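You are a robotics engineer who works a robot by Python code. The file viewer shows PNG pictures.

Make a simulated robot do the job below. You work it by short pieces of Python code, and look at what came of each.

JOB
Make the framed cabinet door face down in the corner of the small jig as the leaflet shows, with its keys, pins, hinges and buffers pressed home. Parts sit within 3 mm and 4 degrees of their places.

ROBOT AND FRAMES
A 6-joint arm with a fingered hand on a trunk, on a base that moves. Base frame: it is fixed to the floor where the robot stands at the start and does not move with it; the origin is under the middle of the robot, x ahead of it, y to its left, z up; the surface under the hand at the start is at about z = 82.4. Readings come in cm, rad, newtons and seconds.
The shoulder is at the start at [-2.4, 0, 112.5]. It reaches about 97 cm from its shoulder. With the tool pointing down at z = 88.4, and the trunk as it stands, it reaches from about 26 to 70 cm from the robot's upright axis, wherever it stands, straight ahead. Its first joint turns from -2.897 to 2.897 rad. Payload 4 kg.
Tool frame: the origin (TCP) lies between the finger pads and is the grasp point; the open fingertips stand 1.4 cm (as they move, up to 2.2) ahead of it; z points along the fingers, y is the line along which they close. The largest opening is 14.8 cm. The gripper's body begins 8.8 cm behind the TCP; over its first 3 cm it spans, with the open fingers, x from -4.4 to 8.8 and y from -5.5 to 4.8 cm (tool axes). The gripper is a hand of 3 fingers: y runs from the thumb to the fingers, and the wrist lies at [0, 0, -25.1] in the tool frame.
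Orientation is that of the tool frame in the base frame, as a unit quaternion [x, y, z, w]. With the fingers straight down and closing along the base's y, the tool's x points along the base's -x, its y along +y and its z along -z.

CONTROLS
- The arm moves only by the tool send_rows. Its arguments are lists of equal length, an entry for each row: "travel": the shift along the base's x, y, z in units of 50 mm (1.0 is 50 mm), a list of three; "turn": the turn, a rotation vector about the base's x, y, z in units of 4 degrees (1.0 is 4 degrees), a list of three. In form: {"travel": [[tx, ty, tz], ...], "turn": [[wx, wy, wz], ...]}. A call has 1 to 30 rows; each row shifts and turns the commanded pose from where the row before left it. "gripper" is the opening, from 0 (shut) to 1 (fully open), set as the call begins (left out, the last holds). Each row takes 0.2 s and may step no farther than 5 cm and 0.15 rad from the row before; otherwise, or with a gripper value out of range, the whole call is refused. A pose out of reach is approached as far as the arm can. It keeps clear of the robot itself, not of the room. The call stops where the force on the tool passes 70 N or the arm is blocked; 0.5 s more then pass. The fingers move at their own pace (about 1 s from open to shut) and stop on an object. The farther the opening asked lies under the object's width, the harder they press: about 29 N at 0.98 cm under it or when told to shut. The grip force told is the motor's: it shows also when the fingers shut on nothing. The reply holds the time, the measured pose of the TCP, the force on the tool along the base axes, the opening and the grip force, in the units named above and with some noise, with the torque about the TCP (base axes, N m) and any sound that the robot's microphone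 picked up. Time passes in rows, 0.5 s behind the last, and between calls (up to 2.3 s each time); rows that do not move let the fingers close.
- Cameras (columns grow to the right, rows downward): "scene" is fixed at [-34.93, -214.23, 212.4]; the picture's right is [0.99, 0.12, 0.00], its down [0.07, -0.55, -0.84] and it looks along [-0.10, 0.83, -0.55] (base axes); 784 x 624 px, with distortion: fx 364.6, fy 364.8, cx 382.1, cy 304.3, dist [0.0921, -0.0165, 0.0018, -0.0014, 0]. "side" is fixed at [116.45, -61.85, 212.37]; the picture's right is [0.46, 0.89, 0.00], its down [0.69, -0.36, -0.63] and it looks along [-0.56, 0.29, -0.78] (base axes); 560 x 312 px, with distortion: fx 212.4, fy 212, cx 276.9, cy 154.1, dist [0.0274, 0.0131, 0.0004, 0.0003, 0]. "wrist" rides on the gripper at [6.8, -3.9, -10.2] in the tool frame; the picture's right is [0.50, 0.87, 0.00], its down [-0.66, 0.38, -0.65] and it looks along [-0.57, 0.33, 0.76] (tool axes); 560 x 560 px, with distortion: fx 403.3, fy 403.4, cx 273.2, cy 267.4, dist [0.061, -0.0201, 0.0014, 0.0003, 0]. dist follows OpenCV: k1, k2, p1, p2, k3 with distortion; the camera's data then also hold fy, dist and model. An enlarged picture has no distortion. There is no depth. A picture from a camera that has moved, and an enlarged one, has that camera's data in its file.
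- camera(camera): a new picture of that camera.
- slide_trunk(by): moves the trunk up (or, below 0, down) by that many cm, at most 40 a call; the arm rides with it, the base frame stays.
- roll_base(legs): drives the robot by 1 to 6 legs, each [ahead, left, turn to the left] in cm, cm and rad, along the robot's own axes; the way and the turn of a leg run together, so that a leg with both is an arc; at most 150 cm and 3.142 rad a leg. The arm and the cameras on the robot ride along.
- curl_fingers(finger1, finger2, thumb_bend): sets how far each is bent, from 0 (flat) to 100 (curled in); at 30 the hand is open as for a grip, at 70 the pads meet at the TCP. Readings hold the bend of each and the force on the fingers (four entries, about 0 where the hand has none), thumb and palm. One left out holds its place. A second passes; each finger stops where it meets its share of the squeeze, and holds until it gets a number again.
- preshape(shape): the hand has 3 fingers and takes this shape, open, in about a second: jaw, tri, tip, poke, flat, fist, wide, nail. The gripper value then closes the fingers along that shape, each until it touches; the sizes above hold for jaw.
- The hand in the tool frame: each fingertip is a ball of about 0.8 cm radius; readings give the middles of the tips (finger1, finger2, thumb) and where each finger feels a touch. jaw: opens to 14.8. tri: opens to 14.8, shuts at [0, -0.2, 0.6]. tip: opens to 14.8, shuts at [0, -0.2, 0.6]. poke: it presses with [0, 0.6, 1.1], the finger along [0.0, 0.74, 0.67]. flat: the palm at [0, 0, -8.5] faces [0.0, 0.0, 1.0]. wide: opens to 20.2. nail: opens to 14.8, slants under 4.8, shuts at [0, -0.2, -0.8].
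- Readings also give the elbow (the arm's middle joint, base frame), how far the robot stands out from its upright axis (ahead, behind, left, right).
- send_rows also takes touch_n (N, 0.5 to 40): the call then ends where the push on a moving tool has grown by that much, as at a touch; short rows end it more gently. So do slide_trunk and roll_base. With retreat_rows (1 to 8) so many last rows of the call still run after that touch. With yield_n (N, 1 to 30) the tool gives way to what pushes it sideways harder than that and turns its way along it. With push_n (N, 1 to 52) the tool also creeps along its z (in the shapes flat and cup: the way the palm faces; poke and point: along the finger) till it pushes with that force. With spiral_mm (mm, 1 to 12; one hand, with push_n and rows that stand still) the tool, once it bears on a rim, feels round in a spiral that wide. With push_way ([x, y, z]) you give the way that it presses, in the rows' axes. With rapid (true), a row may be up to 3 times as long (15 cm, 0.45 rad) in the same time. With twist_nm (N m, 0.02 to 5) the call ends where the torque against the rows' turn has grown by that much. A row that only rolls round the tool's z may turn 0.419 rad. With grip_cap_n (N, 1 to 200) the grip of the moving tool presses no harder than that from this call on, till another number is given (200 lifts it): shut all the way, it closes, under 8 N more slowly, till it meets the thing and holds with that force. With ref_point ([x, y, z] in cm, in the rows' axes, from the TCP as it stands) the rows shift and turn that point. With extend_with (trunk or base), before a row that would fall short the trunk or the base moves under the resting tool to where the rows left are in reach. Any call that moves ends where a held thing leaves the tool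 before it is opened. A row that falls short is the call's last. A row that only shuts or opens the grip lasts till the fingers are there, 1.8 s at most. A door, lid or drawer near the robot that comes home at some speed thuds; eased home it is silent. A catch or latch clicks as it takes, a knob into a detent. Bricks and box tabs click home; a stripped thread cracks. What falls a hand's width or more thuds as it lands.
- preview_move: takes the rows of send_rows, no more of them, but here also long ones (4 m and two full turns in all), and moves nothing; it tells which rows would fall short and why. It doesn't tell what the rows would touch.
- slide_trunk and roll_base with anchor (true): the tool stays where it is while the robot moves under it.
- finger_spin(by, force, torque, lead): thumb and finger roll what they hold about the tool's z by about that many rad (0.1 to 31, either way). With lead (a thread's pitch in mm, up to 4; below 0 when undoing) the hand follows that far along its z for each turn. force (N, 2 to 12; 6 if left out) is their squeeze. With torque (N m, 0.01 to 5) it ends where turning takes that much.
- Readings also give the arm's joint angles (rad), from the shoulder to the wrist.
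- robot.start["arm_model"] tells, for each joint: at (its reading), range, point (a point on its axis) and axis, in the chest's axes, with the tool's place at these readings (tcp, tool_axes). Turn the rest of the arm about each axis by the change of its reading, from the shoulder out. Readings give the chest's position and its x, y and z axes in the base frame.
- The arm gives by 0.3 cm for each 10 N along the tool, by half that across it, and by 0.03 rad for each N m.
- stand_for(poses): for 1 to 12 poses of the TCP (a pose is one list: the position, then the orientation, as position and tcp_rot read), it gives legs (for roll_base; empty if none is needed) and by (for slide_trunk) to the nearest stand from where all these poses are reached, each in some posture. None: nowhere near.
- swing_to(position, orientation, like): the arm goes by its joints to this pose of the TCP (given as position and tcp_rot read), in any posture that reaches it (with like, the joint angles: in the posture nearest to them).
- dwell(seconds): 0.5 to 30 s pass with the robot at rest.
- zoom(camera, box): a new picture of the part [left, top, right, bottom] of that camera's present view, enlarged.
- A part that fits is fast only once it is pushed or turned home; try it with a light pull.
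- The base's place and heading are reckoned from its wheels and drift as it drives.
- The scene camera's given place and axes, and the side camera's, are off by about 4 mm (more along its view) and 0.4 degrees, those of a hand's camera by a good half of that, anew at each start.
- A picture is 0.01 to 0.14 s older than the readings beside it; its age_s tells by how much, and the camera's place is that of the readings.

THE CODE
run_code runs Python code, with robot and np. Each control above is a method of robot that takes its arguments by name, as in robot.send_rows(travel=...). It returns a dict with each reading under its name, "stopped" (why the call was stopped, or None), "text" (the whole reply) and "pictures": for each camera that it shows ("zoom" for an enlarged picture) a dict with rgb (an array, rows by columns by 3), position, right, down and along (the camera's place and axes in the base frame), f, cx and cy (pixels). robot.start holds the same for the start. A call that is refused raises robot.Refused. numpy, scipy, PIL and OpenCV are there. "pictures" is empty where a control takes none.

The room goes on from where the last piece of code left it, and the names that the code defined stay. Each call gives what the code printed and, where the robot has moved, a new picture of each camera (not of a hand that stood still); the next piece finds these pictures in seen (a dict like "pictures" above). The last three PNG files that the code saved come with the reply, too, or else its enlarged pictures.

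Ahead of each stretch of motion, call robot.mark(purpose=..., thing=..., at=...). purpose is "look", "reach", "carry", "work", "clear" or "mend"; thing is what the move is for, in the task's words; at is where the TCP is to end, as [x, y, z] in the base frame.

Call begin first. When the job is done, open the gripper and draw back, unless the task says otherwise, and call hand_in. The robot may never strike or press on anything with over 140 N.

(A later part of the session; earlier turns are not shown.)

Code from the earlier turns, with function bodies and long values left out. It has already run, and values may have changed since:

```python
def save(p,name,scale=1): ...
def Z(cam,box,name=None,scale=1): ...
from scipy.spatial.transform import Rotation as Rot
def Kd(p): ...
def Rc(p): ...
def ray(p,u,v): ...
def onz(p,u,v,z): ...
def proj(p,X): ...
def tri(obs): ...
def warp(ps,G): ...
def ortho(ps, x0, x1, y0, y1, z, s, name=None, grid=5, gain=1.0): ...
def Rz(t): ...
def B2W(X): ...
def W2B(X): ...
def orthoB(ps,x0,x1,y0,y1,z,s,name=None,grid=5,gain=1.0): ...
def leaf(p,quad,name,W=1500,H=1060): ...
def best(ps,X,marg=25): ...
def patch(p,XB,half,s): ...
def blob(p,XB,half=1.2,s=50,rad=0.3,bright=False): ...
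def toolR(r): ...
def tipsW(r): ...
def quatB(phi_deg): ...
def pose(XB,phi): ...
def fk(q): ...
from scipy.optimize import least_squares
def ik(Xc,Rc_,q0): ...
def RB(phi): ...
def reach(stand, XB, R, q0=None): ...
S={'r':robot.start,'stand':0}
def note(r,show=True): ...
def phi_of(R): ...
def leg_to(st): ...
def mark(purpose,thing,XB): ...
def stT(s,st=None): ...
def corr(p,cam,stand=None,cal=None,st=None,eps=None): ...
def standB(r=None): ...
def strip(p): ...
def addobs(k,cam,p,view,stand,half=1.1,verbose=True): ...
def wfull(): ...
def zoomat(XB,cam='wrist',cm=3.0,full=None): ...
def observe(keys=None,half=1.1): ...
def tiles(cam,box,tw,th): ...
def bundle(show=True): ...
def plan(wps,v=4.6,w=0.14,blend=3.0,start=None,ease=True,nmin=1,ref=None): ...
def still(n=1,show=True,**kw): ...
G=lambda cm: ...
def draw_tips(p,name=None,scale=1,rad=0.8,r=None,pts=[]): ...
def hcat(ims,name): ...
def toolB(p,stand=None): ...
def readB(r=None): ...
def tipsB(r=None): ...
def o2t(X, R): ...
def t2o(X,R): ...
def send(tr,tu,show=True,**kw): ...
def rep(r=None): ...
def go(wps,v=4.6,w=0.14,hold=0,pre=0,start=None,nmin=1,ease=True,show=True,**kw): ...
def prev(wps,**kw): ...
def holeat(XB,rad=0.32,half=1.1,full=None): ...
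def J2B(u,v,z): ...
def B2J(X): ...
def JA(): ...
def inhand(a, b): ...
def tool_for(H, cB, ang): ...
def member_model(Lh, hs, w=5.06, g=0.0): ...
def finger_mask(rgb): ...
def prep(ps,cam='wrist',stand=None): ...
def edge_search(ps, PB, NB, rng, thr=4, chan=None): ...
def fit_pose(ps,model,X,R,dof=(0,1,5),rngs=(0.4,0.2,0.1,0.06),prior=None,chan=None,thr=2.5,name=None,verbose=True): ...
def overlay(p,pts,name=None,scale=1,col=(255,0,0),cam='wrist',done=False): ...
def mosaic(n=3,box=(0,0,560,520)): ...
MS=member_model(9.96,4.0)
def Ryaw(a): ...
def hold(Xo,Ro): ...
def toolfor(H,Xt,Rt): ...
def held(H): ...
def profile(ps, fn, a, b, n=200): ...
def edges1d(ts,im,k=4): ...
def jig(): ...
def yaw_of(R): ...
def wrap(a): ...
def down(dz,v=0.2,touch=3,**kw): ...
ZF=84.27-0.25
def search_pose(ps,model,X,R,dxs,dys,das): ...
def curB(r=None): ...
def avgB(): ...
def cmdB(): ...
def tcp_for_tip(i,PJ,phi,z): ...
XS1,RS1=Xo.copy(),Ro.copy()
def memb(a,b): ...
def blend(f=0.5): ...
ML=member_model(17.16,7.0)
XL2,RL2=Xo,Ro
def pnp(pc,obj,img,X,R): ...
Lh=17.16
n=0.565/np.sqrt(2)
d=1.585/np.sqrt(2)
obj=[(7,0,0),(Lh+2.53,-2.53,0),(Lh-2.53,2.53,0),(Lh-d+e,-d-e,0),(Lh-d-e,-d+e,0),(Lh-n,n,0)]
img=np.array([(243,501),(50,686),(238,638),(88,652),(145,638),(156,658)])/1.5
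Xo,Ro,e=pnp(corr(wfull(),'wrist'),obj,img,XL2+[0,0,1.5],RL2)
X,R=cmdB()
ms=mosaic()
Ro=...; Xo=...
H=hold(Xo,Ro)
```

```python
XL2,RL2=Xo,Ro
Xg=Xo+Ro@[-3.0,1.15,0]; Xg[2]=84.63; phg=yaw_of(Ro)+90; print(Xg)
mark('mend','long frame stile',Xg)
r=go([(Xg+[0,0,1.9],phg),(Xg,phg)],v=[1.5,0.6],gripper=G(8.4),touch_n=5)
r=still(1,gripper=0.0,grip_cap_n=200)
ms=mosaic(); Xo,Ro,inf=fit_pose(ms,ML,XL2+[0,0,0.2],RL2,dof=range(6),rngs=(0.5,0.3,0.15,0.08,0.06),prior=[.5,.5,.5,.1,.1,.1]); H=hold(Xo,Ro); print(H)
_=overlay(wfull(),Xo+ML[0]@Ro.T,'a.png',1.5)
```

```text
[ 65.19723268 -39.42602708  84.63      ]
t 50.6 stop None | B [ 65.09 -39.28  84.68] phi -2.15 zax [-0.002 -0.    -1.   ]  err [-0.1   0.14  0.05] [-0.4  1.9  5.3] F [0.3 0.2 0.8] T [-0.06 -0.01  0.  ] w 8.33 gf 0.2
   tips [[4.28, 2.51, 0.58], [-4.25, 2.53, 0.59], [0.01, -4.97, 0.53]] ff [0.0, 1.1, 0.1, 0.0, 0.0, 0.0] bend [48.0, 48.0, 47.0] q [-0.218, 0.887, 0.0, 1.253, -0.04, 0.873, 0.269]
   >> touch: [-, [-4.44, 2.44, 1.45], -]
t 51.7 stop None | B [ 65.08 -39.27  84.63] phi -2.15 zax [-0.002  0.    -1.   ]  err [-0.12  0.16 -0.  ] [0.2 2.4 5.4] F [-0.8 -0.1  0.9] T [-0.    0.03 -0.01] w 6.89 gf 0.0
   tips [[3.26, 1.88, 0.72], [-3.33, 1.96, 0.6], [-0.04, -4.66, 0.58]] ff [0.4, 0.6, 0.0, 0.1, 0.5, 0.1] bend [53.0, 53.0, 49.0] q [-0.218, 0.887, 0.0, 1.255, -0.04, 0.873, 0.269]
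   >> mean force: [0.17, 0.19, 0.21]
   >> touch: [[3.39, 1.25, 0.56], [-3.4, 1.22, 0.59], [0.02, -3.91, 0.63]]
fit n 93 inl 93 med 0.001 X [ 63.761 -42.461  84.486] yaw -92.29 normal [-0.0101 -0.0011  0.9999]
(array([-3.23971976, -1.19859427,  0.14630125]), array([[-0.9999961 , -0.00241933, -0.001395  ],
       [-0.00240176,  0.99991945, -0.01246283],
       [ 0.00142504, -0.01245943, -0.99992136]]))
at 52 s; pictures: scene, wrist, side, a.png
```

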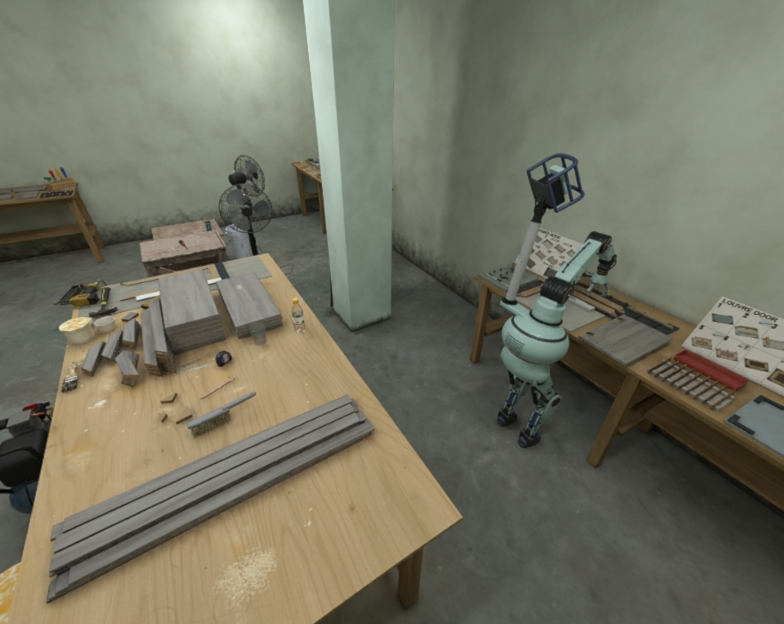

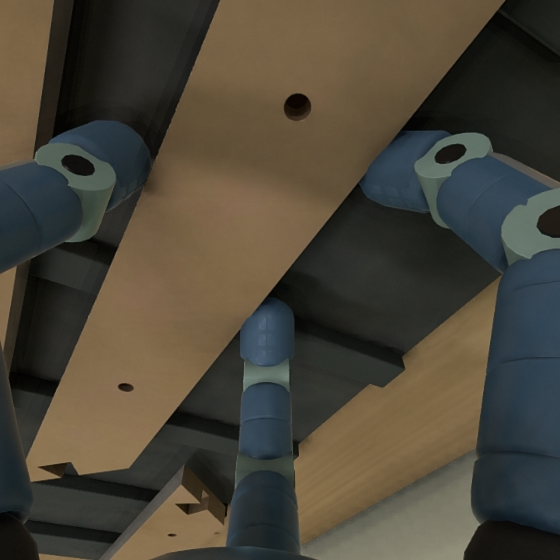

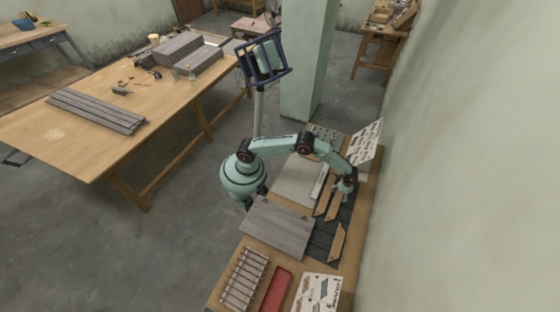

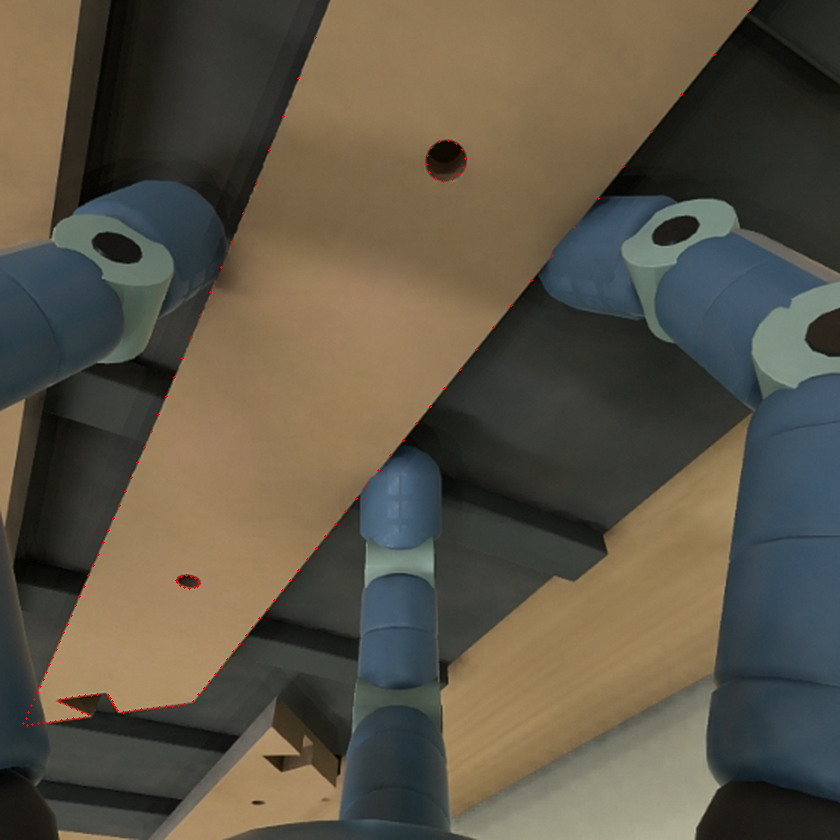

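```python
X,R=cmdB(); XL2,RL2=Xo,Ro
mark('carry','long frame stile',J2B(6.8,24.5,84.3))
r=go([(X+[0,-0.2,2.0],R)],v=0.7,pre=3,gripper=0.0)
ms=mosaic(); Xo,Ro,inf=fit_pose(ms,ML,XL2+[0,-0.2,2.3],RL2,dof=range(6),rngs=(0.5,0.3,0.15,0.08,0.06),prior=[.5,.5,.5,.1,.1,.1]); H=hold(Xo,Ro); print(H)
_=overlay(wfull(),Xo+ML[0]@Ro.T,'a.png',1.5)
```

```text
t 53.8 stop None | B [ 65.02 -39.59  86.59] phi -2.24 zax [-0.001 -0.002 -1.   ]  err [-0.18  0.04 -0.04] [-2.3  0.8  3.7] F [-0.4  0.9  0.1] T [ 0.    0.   -0.02] w 7.17 gf 0.0
   tips [[1.64, 0.89, 0.64], [-1.04, 0.47, 0.59], [0.02, -2.42, 0.64]] ff [0.0, 0.0, 0.0, 0.1, 0.1, 0.1] bend [64.0, 68.0, 38.0] q [-0.215, 0.848, 0.0, 1.267, -0.038, 0.897, 0.264]
few edges 0
(array([-3.14113004, -0.92015574, -9.66855441]), array([[-9.99989677e-01, -1.68902692e-04,  4.53985987e-03],
       [-2.06227389e-04,  9.99966171e-01, -8.22234239e-03],
       [-4.53831472e-03, -8.22319217e-03, -9.99955888e-01]]))
at 55 s; pictures: scene, wrist, side, a.png
```

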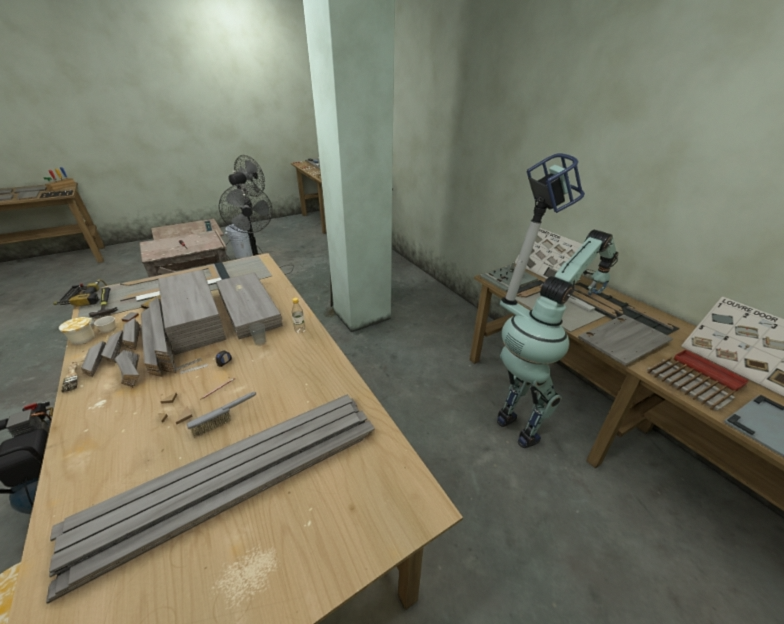

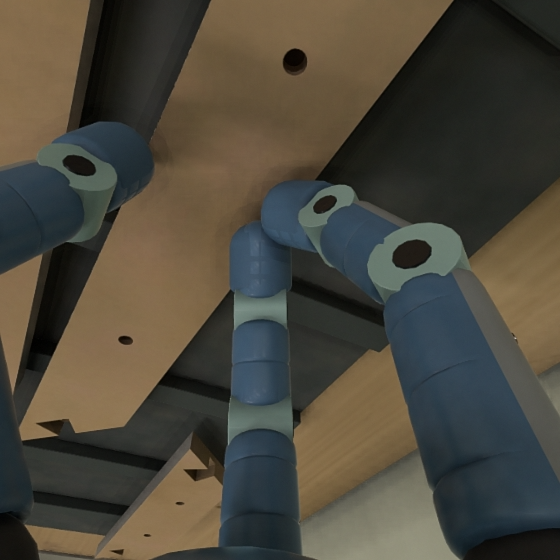

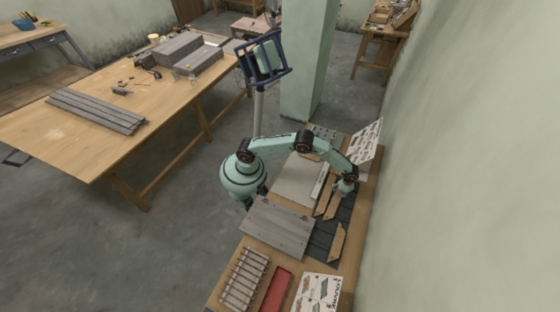

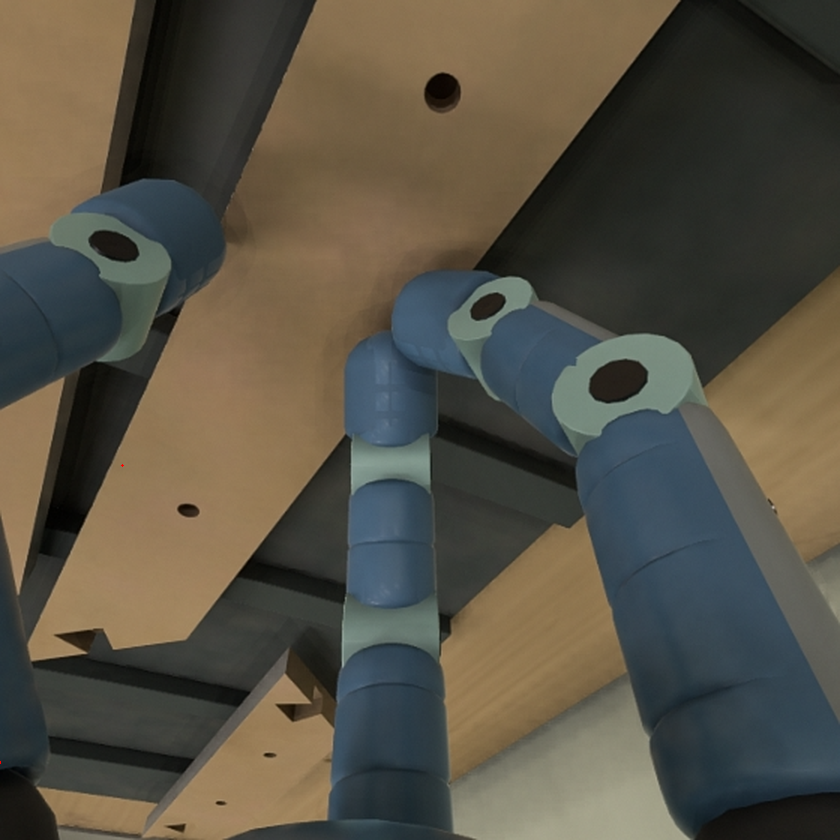

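```python
r=robot.dwell(seconds=0.5); S['r']=r; rep(r); print(r['text'])
ms=mosaic(); Xo,Ro,inf=fit_pose(ms,ML,XL2+[-0.3,0,0.0],RL2,dof=(0,1,2,5),rngs=(0.7,0.5,0.3,0.15,0.08,0.06),prior=[.5,.5,.1,.1,.1,.1])
_=overlay(wfull(),Xo+ML[0]@Ro.T,'a.png',1.5)
```

```text
t 57.4 stop None | B [ 65.02 -39.59  86.59] phi -2.24 zax [-0.001 -0.002 -1.   ]  err [-0.18  0.04 -0.04] [-2.3  0.8  3.7] F [ 0.9 -0.2  1.2] T [-0.03  0.01  0.01] w 0.0 gf 0.1
   tips [[0.67, 0.4, 0.71], [-0.56, 0.16, 0.67], [-0.06, -1.01, 0.5]] ff [0.1, 0.0, 0.1, 0.1, 0.0, 0.1] bend [69.0, 70.0, 69.0] q [-0.215, 0.85, 0.0, 1.265, -0.038, 0.899, 0.264]
   >> mean force: [0.07, 0.09, 0.08]
time_s: 57.4
position: [75.74, 7.41, 86.56]
tcp_rot: [0.464, 0.886, -0.001, 0.0]
force: [0.8, 0.4, 1.2]
mean force: [0.07, 0.09, 0.08]
ft_torque: [-0.03, -0.01, 0.01]
grip_width: 0.0
gripper_force: 0.1
shape: jaw
bend: [69.0, 70.0, 69.0]
finger forces: [0.1, 0.0, 0.1, 0.1, 0.0, 0.1]
fingertips: [[0.67, 0.4, 0.71], [-0.56, 0.16, 0.67], [-0.06, -1.01, 0.5]]
joint angles: [-0.215, 0.85, 0.0, 1.265, -0.038, 0.899, 0.264]
elbow: [56.56, -15.03, 130.31]
trunk travel left (down, up): [-27.5, 4.2]
robot x, y, heading: [36.23, -38.39, 0.631]
stands out: [64.0, 27.8, 34.9, 26.0]
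chest position: [31.9, -41.3, 112.97]
chest axes: [[0.7985, 0.5873, -0.1322], [-0.5925, 0.8056, 0.0], [0.1065, 0.0783, 0.9912]]
fit n 59 inl 59 med 0.001 X [ 63.232 -42.33   84.467] yaw -94.24 normal [-1.020e-02 -8.000e-04  9.999e-01]
at 57 s; pictures: scene, wrist, side, a.png
```

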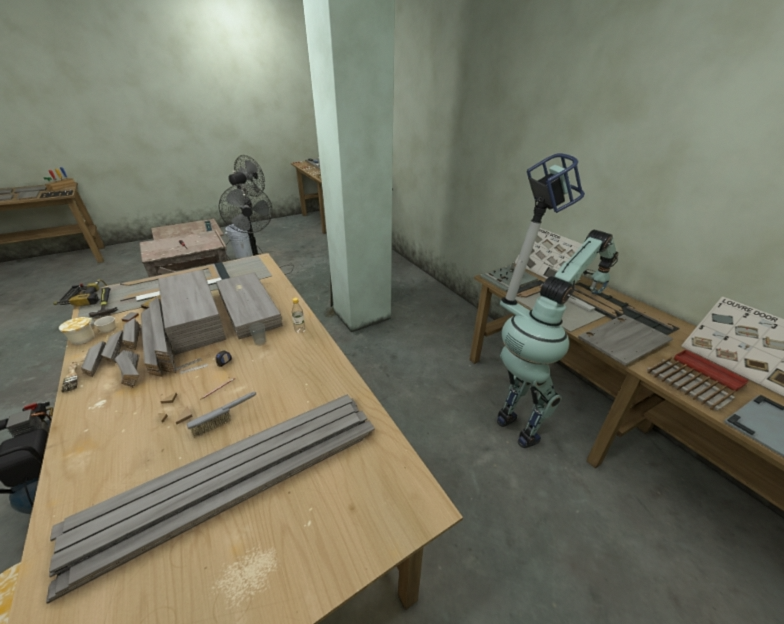

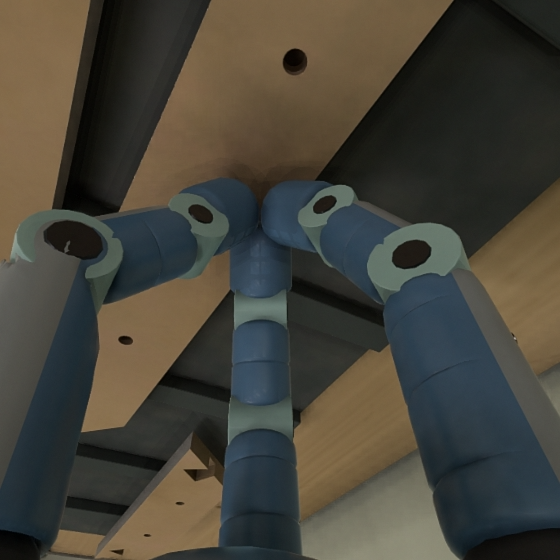

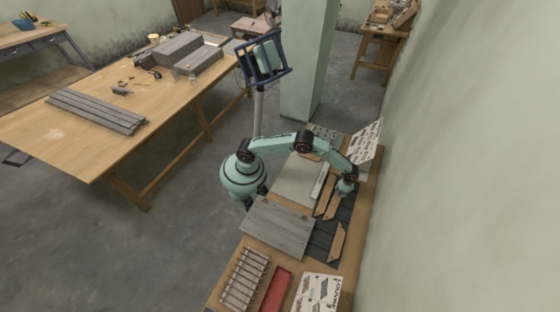

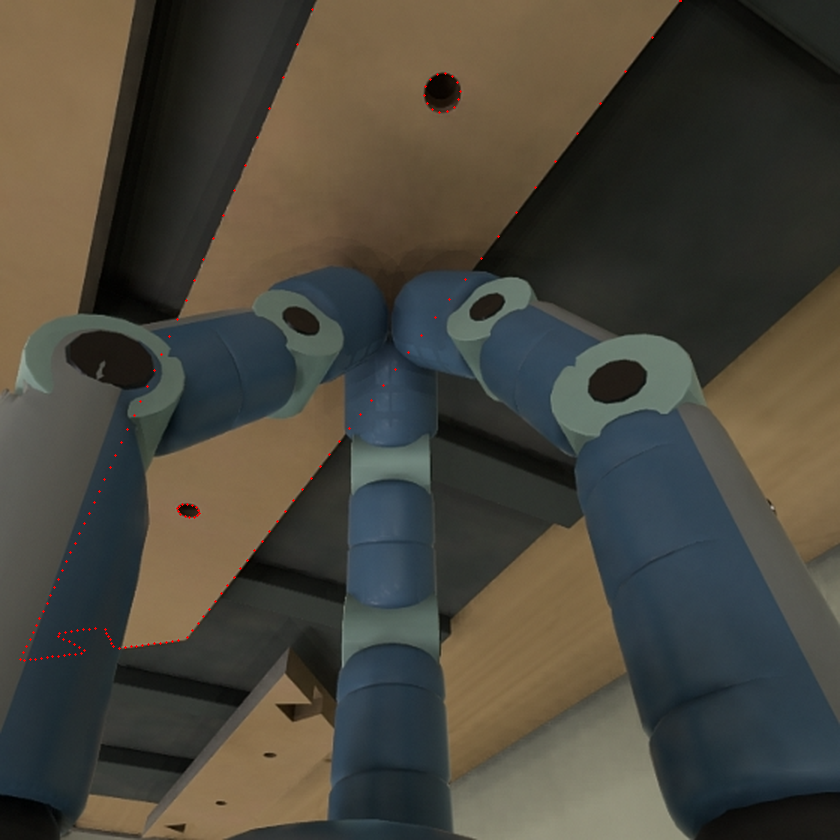

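```python
XL2,RL2=Xo,Ro; blend(0.7)
Xg=Xo+Ro@[-3.6,1.25,0]; Xg[2]=84.6; phg=yaw_of(Ro)+90; print(Xg)
mark('mend','long frame stile',Xg)
r=go([(Xg+[0,0,1.9],phg),(Xg,phg)],v=[0.5,0.6],pre=3,gripper=G(7.6),touch_n=5)
def curl(show=True,**kw):
    r=robot.curl_fingers(**kw); S['r']=r
    if show: rep(r)
    return r
r=curl(finger1=68,finger2=68)
ms=mosaic(); Xo,Ro,inf=fit_pose(ms,ML,XL2+[-0.3,0,0.1],RL2,dof=range(6),rngs=(0.5,0.3,0.15,0.08,0.06),prior=[.5,.5,.3,.05,.1,.05]); H=hold(Xo,Ro); print(H)
_=overlay(wfull(),Xo+ML[0]@Ro.T,'a.png',1.5)
```

```text
[ 64.74454401 -38.83183512  84.6       ]
t 60.3 stop None | B [ 64.63 -38.79  84.45] phi -4.15 zax [-0.005 -0.002 -1.   ]  err [-0.11  0.04 -0.15] [-2.2  4.5  1.5] F [ 0.3 -1.6 -0.1] T [ 0.02 -0.   -0.01] w 7.58 gf 0.0
   tips [[4.01, 2.29, 0.55], [-3.96, 2.34, 0.53], [0.0, -4.7, 0.64]] ff [0.0, 0.0, 0.0, 0.1, 0.0, 0.1] bend [50.0, 49.0, 50.0] q [-0.227, 0.876, 0.0, 1.278, -0.042, 0.862, 0.314]
t 61.6 stop None | B [ 64.69 -38.85  84.68] phi -4.16 zax [ 0.001 -0.001 -1.   ]  err [-0.05 -0.01  0.08] [-1.2 -1.1  1.4] F [ 0.4 -0.   0.6] T [0.   0.02 0.03] w 5.15 gf 3.8
   tips [[2.04, 1.21, 1.14], [-2.28, 1.41, 1.16], [0.06, -4.96, 0.58]] ff [2.7, 2.0, 0.0, 0.0, 4.1, 0.0] bend [59.0, 58.0, 47.0] q [-0.227, 0.874, 0.0, 1.278, -0.042, 0.862, 0.314]
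   >> mean force: [0.73, 0.34, 0.2]
   >> touch: [[2.05, 0.6, 1.13], [-2.28, 0.75, 1.3], [0.02, -4.34, 0.65]]
fit n 87 inl 87 med 0.001 X [ 62.724 -42.279  84.451] yaw -92.65 normal [-1.320e-02 -2.000e-04  9.999e-01]
(array([-3.56587784, -1.71271854,  0.23227495]), array([[-0.99965345,  0.02622564, -0.00227859],
       [ 0.02625119,  0.99958308, -0.01202249],
       [ 0.00196235, -0.01207814, -0.99992513]]))
at 62 s; pictures: scene, wrist, side, a.png
```

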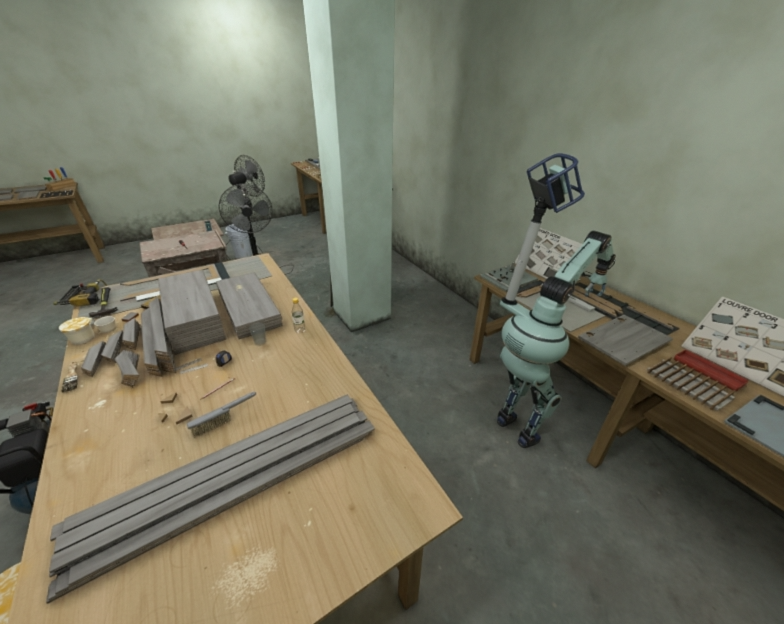

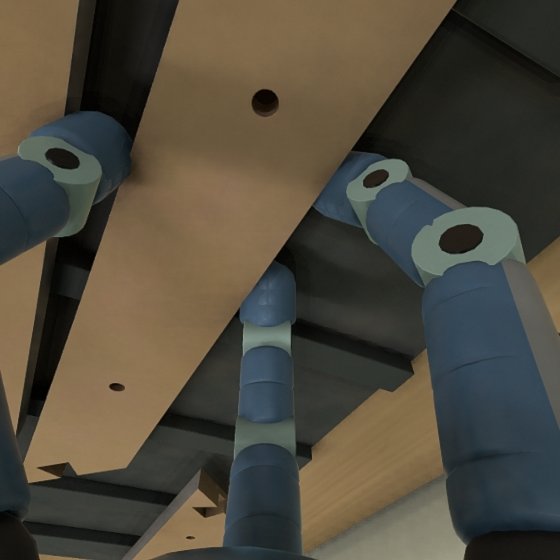

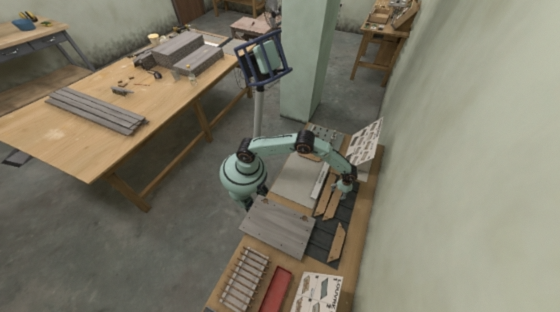

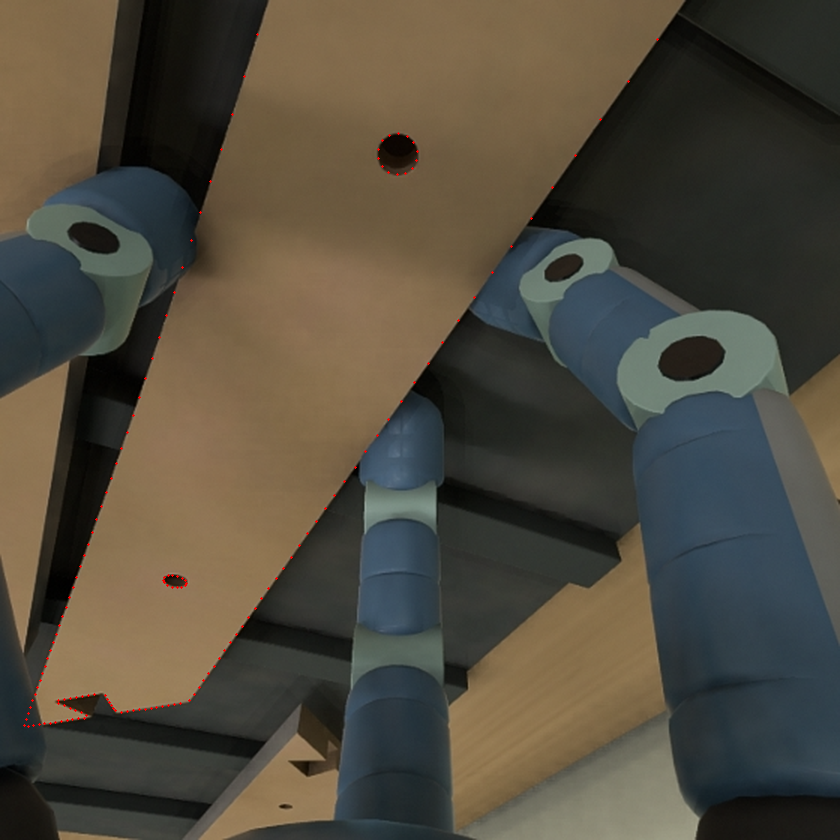

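```python
r=still(3)
```

```text
t 62.3 stop None | B [ 64.66 -38.85  84.69] phi -4.14 zax [ 0.001 -0.001 -1.   ]  err [-0.08 -0.01  0.09] [-0.8 -0.9  1.7] F [-0.1 -0.2  1.1] T [ 0.   -0.01  0.01] w 5.16 gf 5.0
   tips [[2.08, 1.32, 1.06], [-2.4, 1.43, 1.25], [0.06, -4.96, 0.58]] ff [2.4, 2.0, 0.0, 0.1, 4.7, 0.0] bend [59.0, 58.0, 47.0] q [-0.227, 0.874, 0.0, 1.278, -0.04, 0.86, 0.314]
   >> mean force: [-0.46, 0.05, 1.34]
   >> touch: [[2.03, 0.63, 1.15], [-2.38, 0.8, 1.17], [0.01, -4.46, 0.56]]
at 62 s; pictures: scene, wrist, side
```

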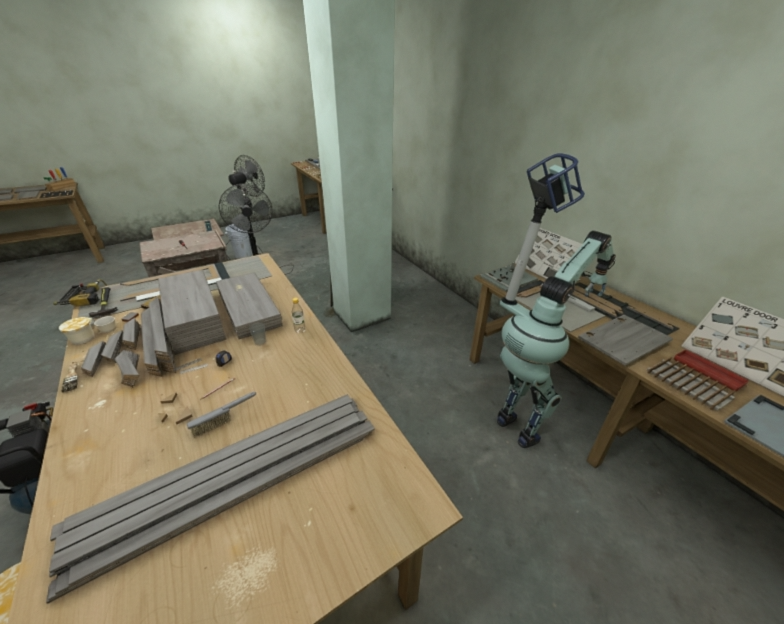

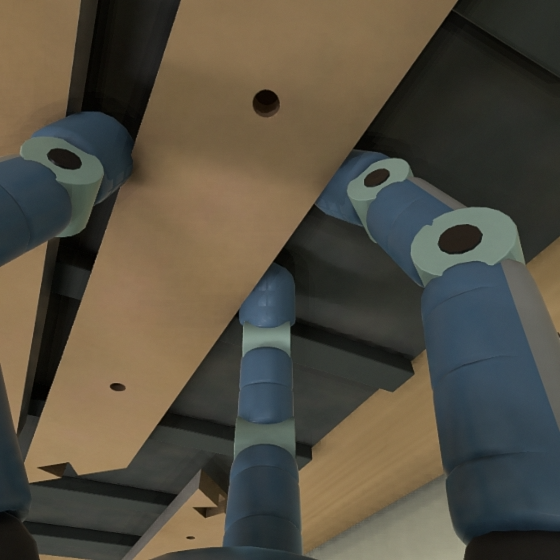

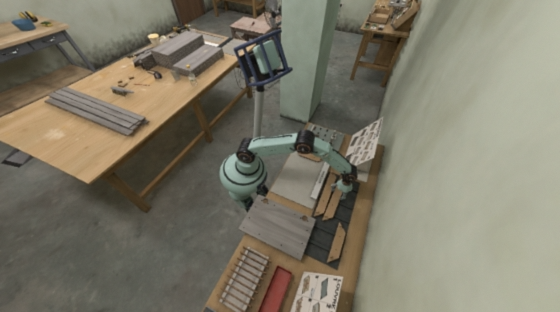

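```python
r=curl(thumb_bend=62)
ms=mosaic(); Xo,Ro,inf=fit_pose(ms,ML,Xo+[0.2,0,0.0],Ro,dof=range(6),rngs=(0.5,0.3,0.15,0.08,0.06),prior=[.5,.5,.3,.05,.1,.05]); H=hold(Xo,Ro); print(H)
_=overlay(wfull(),Xo+ML[0]@Ro.T,'a.png',1.5)
```

```text
t 63.2 stop None | B [ 64.77 -38.71  84.76] phi -4.14 zax [-0.003 -0.    -1.   ]  err [0.02 0.12 0.16] [-0.5  2.5  1.8] F [-0.5 -0.3  3.1] T [0.04 0.09 0.  ] w 5.03 gf 11.3
   tips [[2.13, 1.59, 1.17], [-2.39, 1.66, 1.25], [0.03, -4.54, 0.84]] ff [6.1, 4.9, 0.1, 0.1, 11.6, 0.0] bend [58.0, 56.0, 53.0] q [-0.227, 0.874, 0.0, 1.276, -0.04, 0.867, 0.312]
   >> mean force: [-0.75, -0.26, 2.18]
   >> touch: [[2.03, 1.17, 1.22], [-2.42, 1.13, 1.16], [0.0, -4.04, 0.82]]
fit n 84 inl 84 med 0.001 X [ 63.166 -42.207  84.423] yaw -93.57 normal [-1.300e-02  2.000e-04  9.999e-01]
(array([-3.60392412, -1.34282831,  0.34730463]), array([[-0.99994992,  0.00991171, -0.00138161],
       [ 0.00993193,  0.99983063, -0.01549392],
       [ 0.00122781, -0.01550686, -0.999879  ]]))
at 63 s; pictures: scene, wrist, side, a.png
```

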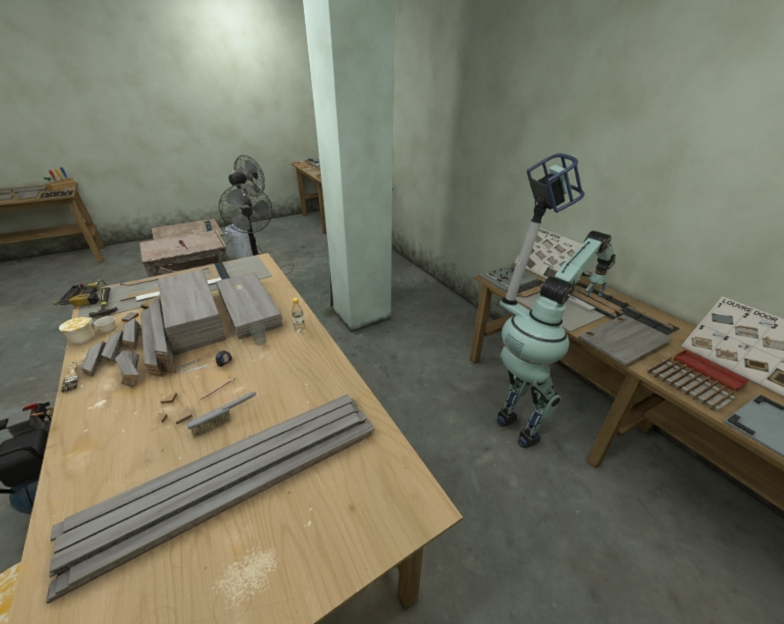

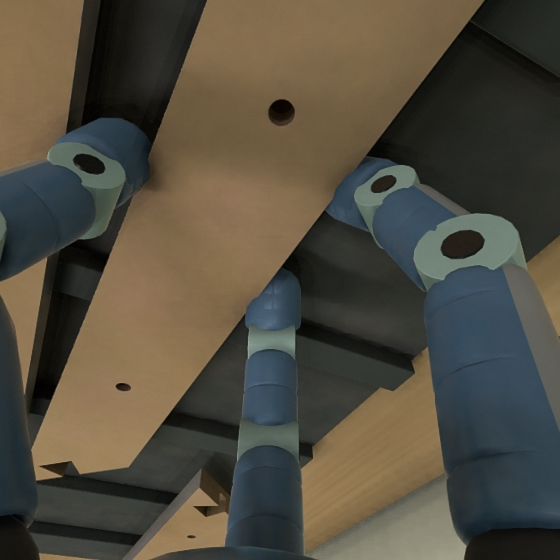

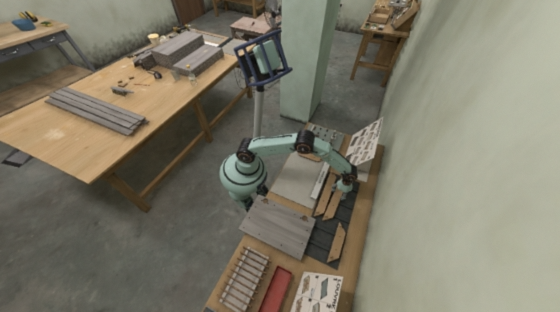

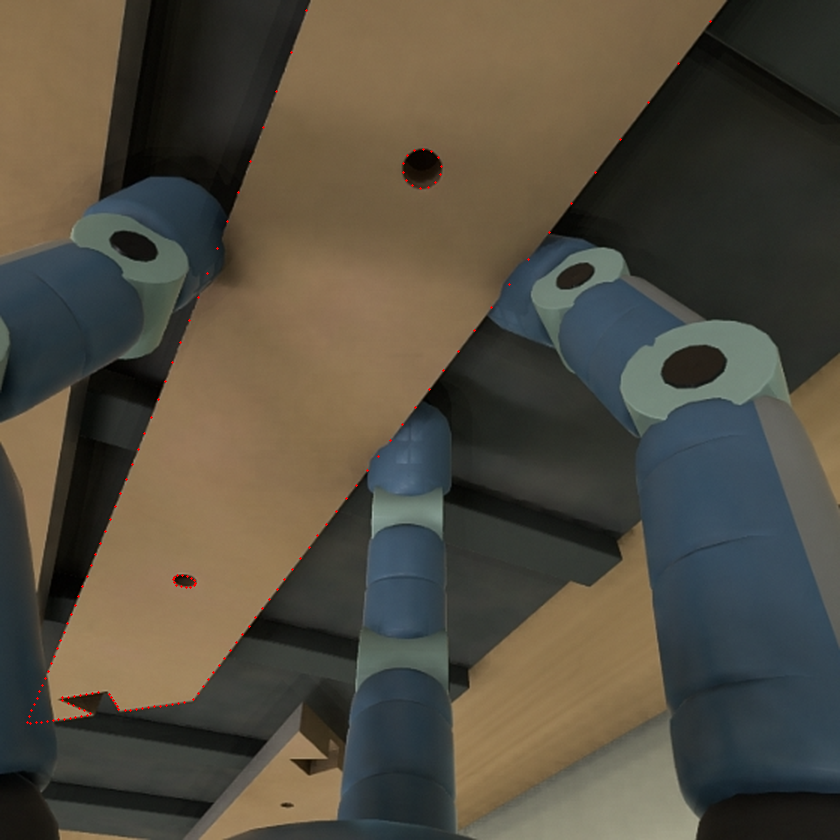

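```python
X,R=cmdB(); XL2,RL2=Xo,Ro
mark('carry','long frame stile',J2B(6.8,24.5,84.3))
r=go([(X+[0,-0.5,2.4],R)],v=0.8)
ms=mosaic(); Xo,Ro,inf=fit_pose(ms,ML,*held(H),dof=range(6),rngs=(0.5,0.3,0.15,0.08,0.06),prior=[.5,.5,.5,.05,.1,.05]); H=hold(Xo,Ro); print(H)
_=overlay(wfull(),Xo+ML[0]@Ro.T,'a.png',1.5)
```

```text
t 64.6 stop None | B [ 64.67 -39.45  87.05] phi -4.20 zax [ 0.    -0.002 -1.   ]  err [-0.08 -0.12  0.05] [-2.1 -0.3  0.7] F [ 0.5 -1.  -1.1] T [0.06 0.03 0.01] w 5.04 gf 10.9
   tips [[2.13, 1.59, 1.17], [-2.39, 1.66, 1.25], [0.03, -4.54, 0.84]] ff [6.2, 5.1, 0.0, 0.1, 11.3, 0.1] bend [58.0, 56.0, 53.0] q [-0.22, 0.833, 0.0, 1.288, -0.037, 0.892, 0.302]
   >> touch: [[2.1, 1.11, 1.21], [-2.39, 1.13, 1.22], [-0.01, -4.03, 0.78]]
fit n 89 inl 89 med 0.001 X [ 63.065 -42.953  86.588] yaw -93.46 normal [-0.0294 -0.0094  0.9995]
(array([-3.60677245, -1.34379297,  0.46479306]), array([[-0.99982941,  0.01247266, -0.01362188],
       [ 0.01285348,  0.99951861, -0.02823677],
       [ 0.01326315, -0.02840704, -0.99950844]]))
at 65 s; pictures: scene, wrist, side, a.png
```

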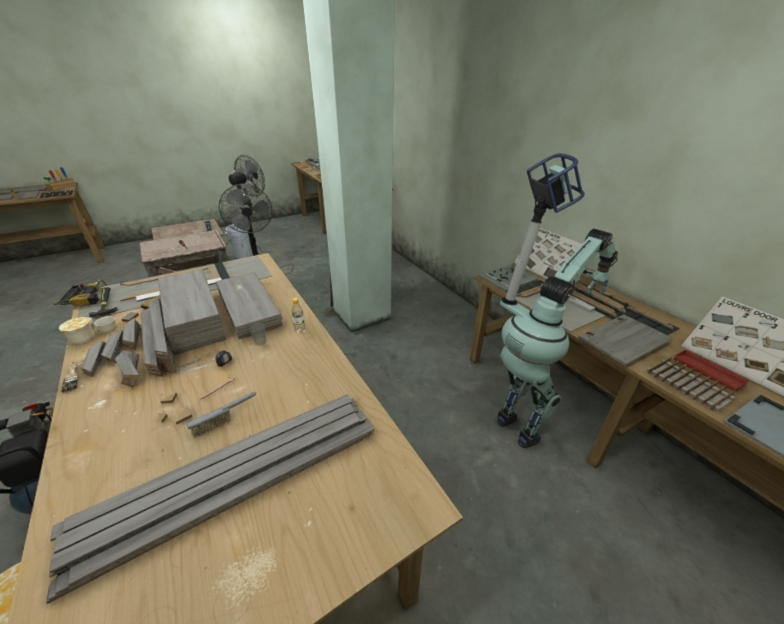

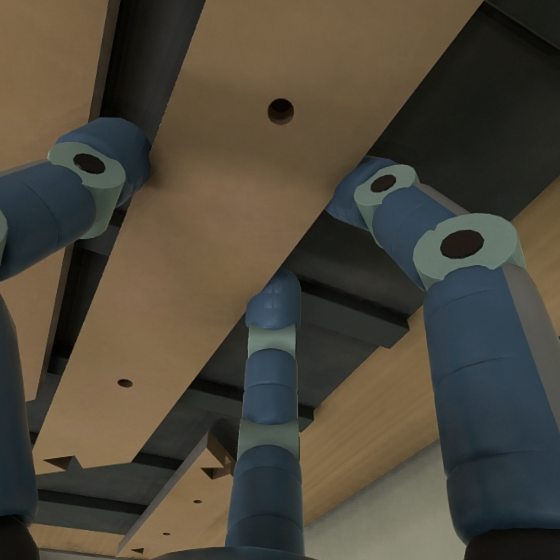

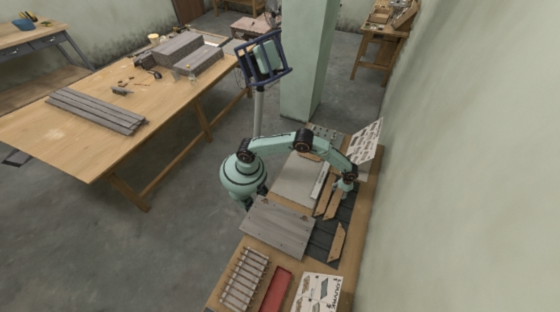

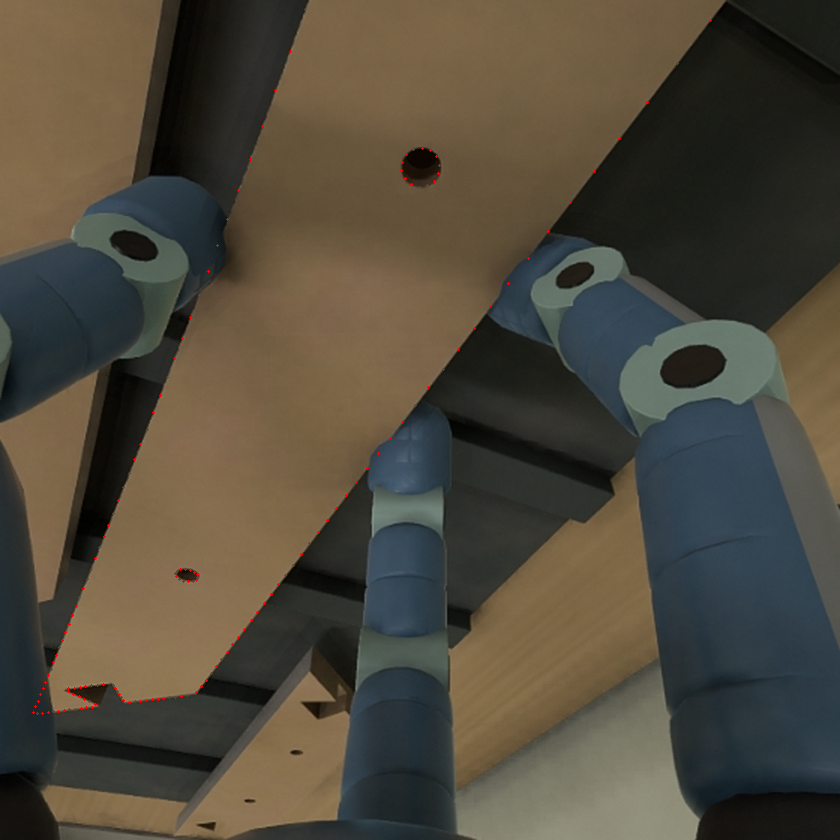

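```python
def objpath(H,pts):
    return [toolfor(H,X,R) for X,R in pts]
Xo,Ro=held(H); y0=yaw_of(Ro); Xe=J2B(5.4,23.1,ZF+2.6); ye=90+JA()
pts=[(Xo+[-2.5,-1,3.8],Ro)]
for f in (0.25,0.5,0.75,1.0):
    c=(1-f)*(Xo+[-2.5,-1,3.8])+f*(Xe+[0,0,2.0]); pts.append((c,Ryaw(y0+f*(ye-y0))))
pts.append((Xe,Ryaw(ye)))
wps=objpath(H,pts); print(wps[-1][0],phi_of(wps[-1][1]))
prev(wps,v=[2.5,4,4,4,4,1.5],w=0.145)
mark('carry','long frame stile',wps[-1][0]-[0,0,2.2])
r=go(wps,v=[2.5,4,4,4,4,1.5],w=0.145)
ms=mosaic(); Xo,Ro,inf=fit_pose(ms,ML,*held(H),dof=range(6),rngs=(0.5,0.3,0.15,0.08,0.06),prior=[.5,.5,.5,.05,.1,.05]); H=hold(Xo,Ro); print(H,B2J(Xo))
_=overlay(wfull(),np.r_[Xo+ML[0]@Ro.T,XS1+MS[0]@RS1.T],'a.png',1.5)
```

```text
[ 40.57450652 -41.02233226  86.99748917] 179.55594230577583
27 rows every row is in reach
fingertips at the last pose, as now bent (base frame): [[56.9, -11.0, 85.7], [54.1, -7.5, 85.8], [60.5, -5.7, 86.3]]
t 70.4 stop None | B [ 40.42 -41.08  86.94] phi 179.33 zax [ 0.026  0.012 -1.   ]  err [-0.15 -0.06 -0.05] [-1.4  2.  -4. ] F [-0.5 -0.1 -1.4] T [-0.07  0.05  0.01] w 5.04 gf 11.2
   tips [[2.22, 1.59, 1.2], [-2.39, 1.66, 1.25], [0.03, -4.54, 0.84]] ff [6.2, 5.0, 0.0, 0.1, 11.1, 0.1] bend [58.0, 56.0, 53.0] q [-0.305, 0.396, 0.0, 2.264, -0.115, 0.328, -2.73]
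   >> touch: [[2.03, 1.15, 1.18], [-2.43, 1.1, 1.24], [0.06, -4.06, 0.89]]
fit n 68 inl 63 med 0.016 X [ 41.788 -37.497  86.526] yaw 90.06 normal [-0.0676  0.0296  0.9973]
(array([-3.59357893, -1.31107243,  0.49631707]), array([[-0.99904415,  0.01514722, -0.04100387],
       [ 0.01343464,  0.99903882,  0.04172437],
       [ 0.04159648,  0.04113362, -0.9982874 ]])) [ 5.57023778 23.1755747  86.52642367]
at 70 s; pictures: scene, wrist, side, a.png
```

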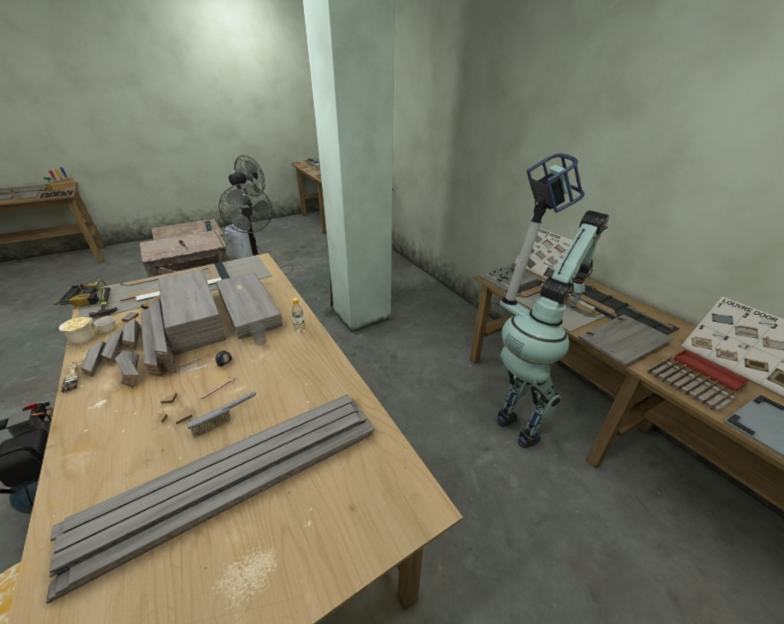

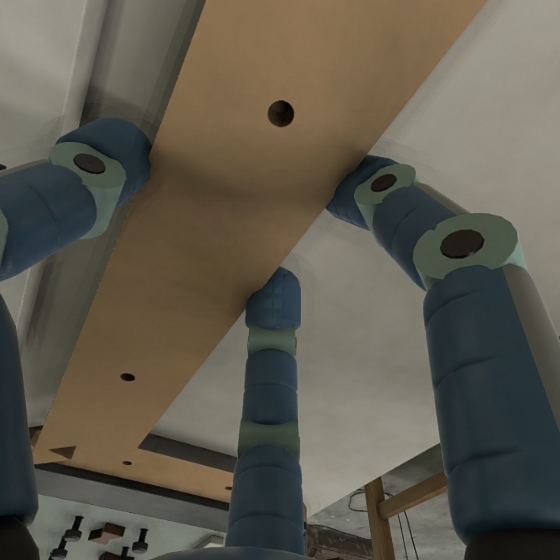

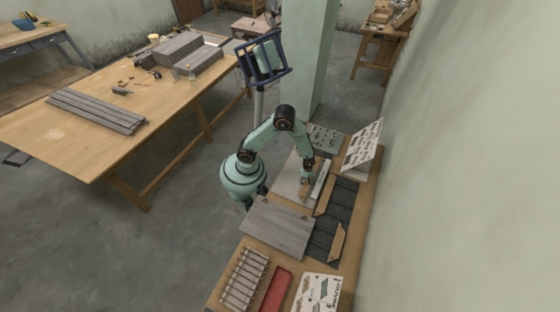

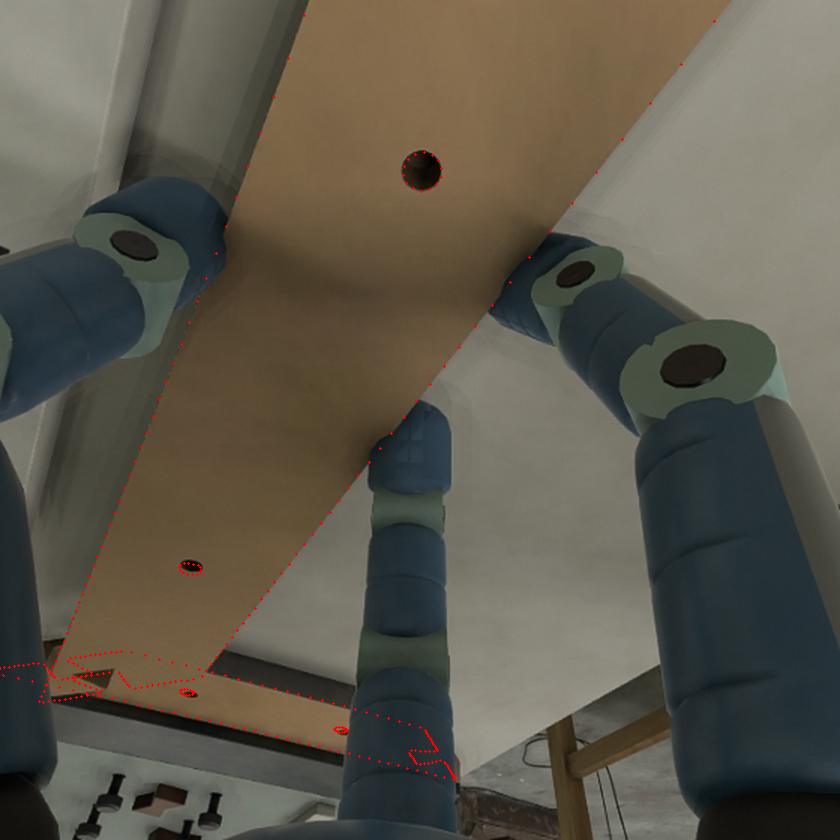

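```python
Lh=17.16;n=0.565/np.sqrt(2); e=1.03/np.sqrt(2); d=1.585/np.sqrt(2)
obj=[(7,0,0),(-7,0,0),(Lh-d+e,-d-e,0),(Lh-d-e,-d+e,0)]
img=np.array([(191,566),(421,170),(73,676),(114,669)])/1.5
X1,R1,e=pnp(corr(wfull(),'wrist'),obj,img,Xo,Ryaw(90)); print(X1,R1[:,2],e)
Xo,Ro,inf=fit_pose(ms,ML,X1,R1,dof=range(6),rngs=(0.3,0.15,0.08,0.06),prior=[.5,.5,.5,.05,.1,.05]); H=hold(Xo,Ro); print(H,B2J(Xo),B2J(Xo+Ro@[19.69,-2.53,-1.2]))
kp=Z('wrist',[55,467,148,560],'a.png',2)
```

```text
[ 41.77185517 -37.36741829  86.21522728] [0.04520808 0.01112013 0.9989157 ] 1.9556212319351687
fit n 78 inl 78 med 0.002 X [ 41.804 -37.468  86.407] yaw 90.06 normal [-0.0102  0.0301  0.9995]
(array([-3.62063661, -1.32367453,  0.61636007]), array([[-0.99902702,  0.01293308, -0.04216321],
       [ 0.01360472,  0.99978447, -0.01568167],
       [ 0.04195131, -0.01624003, -0.99898766]])) [ 5.55401695 23.14732069 86.40709283] [ 2.93366769  3.51184207 84.64109477]
at 70 s; pictures: a.png
```

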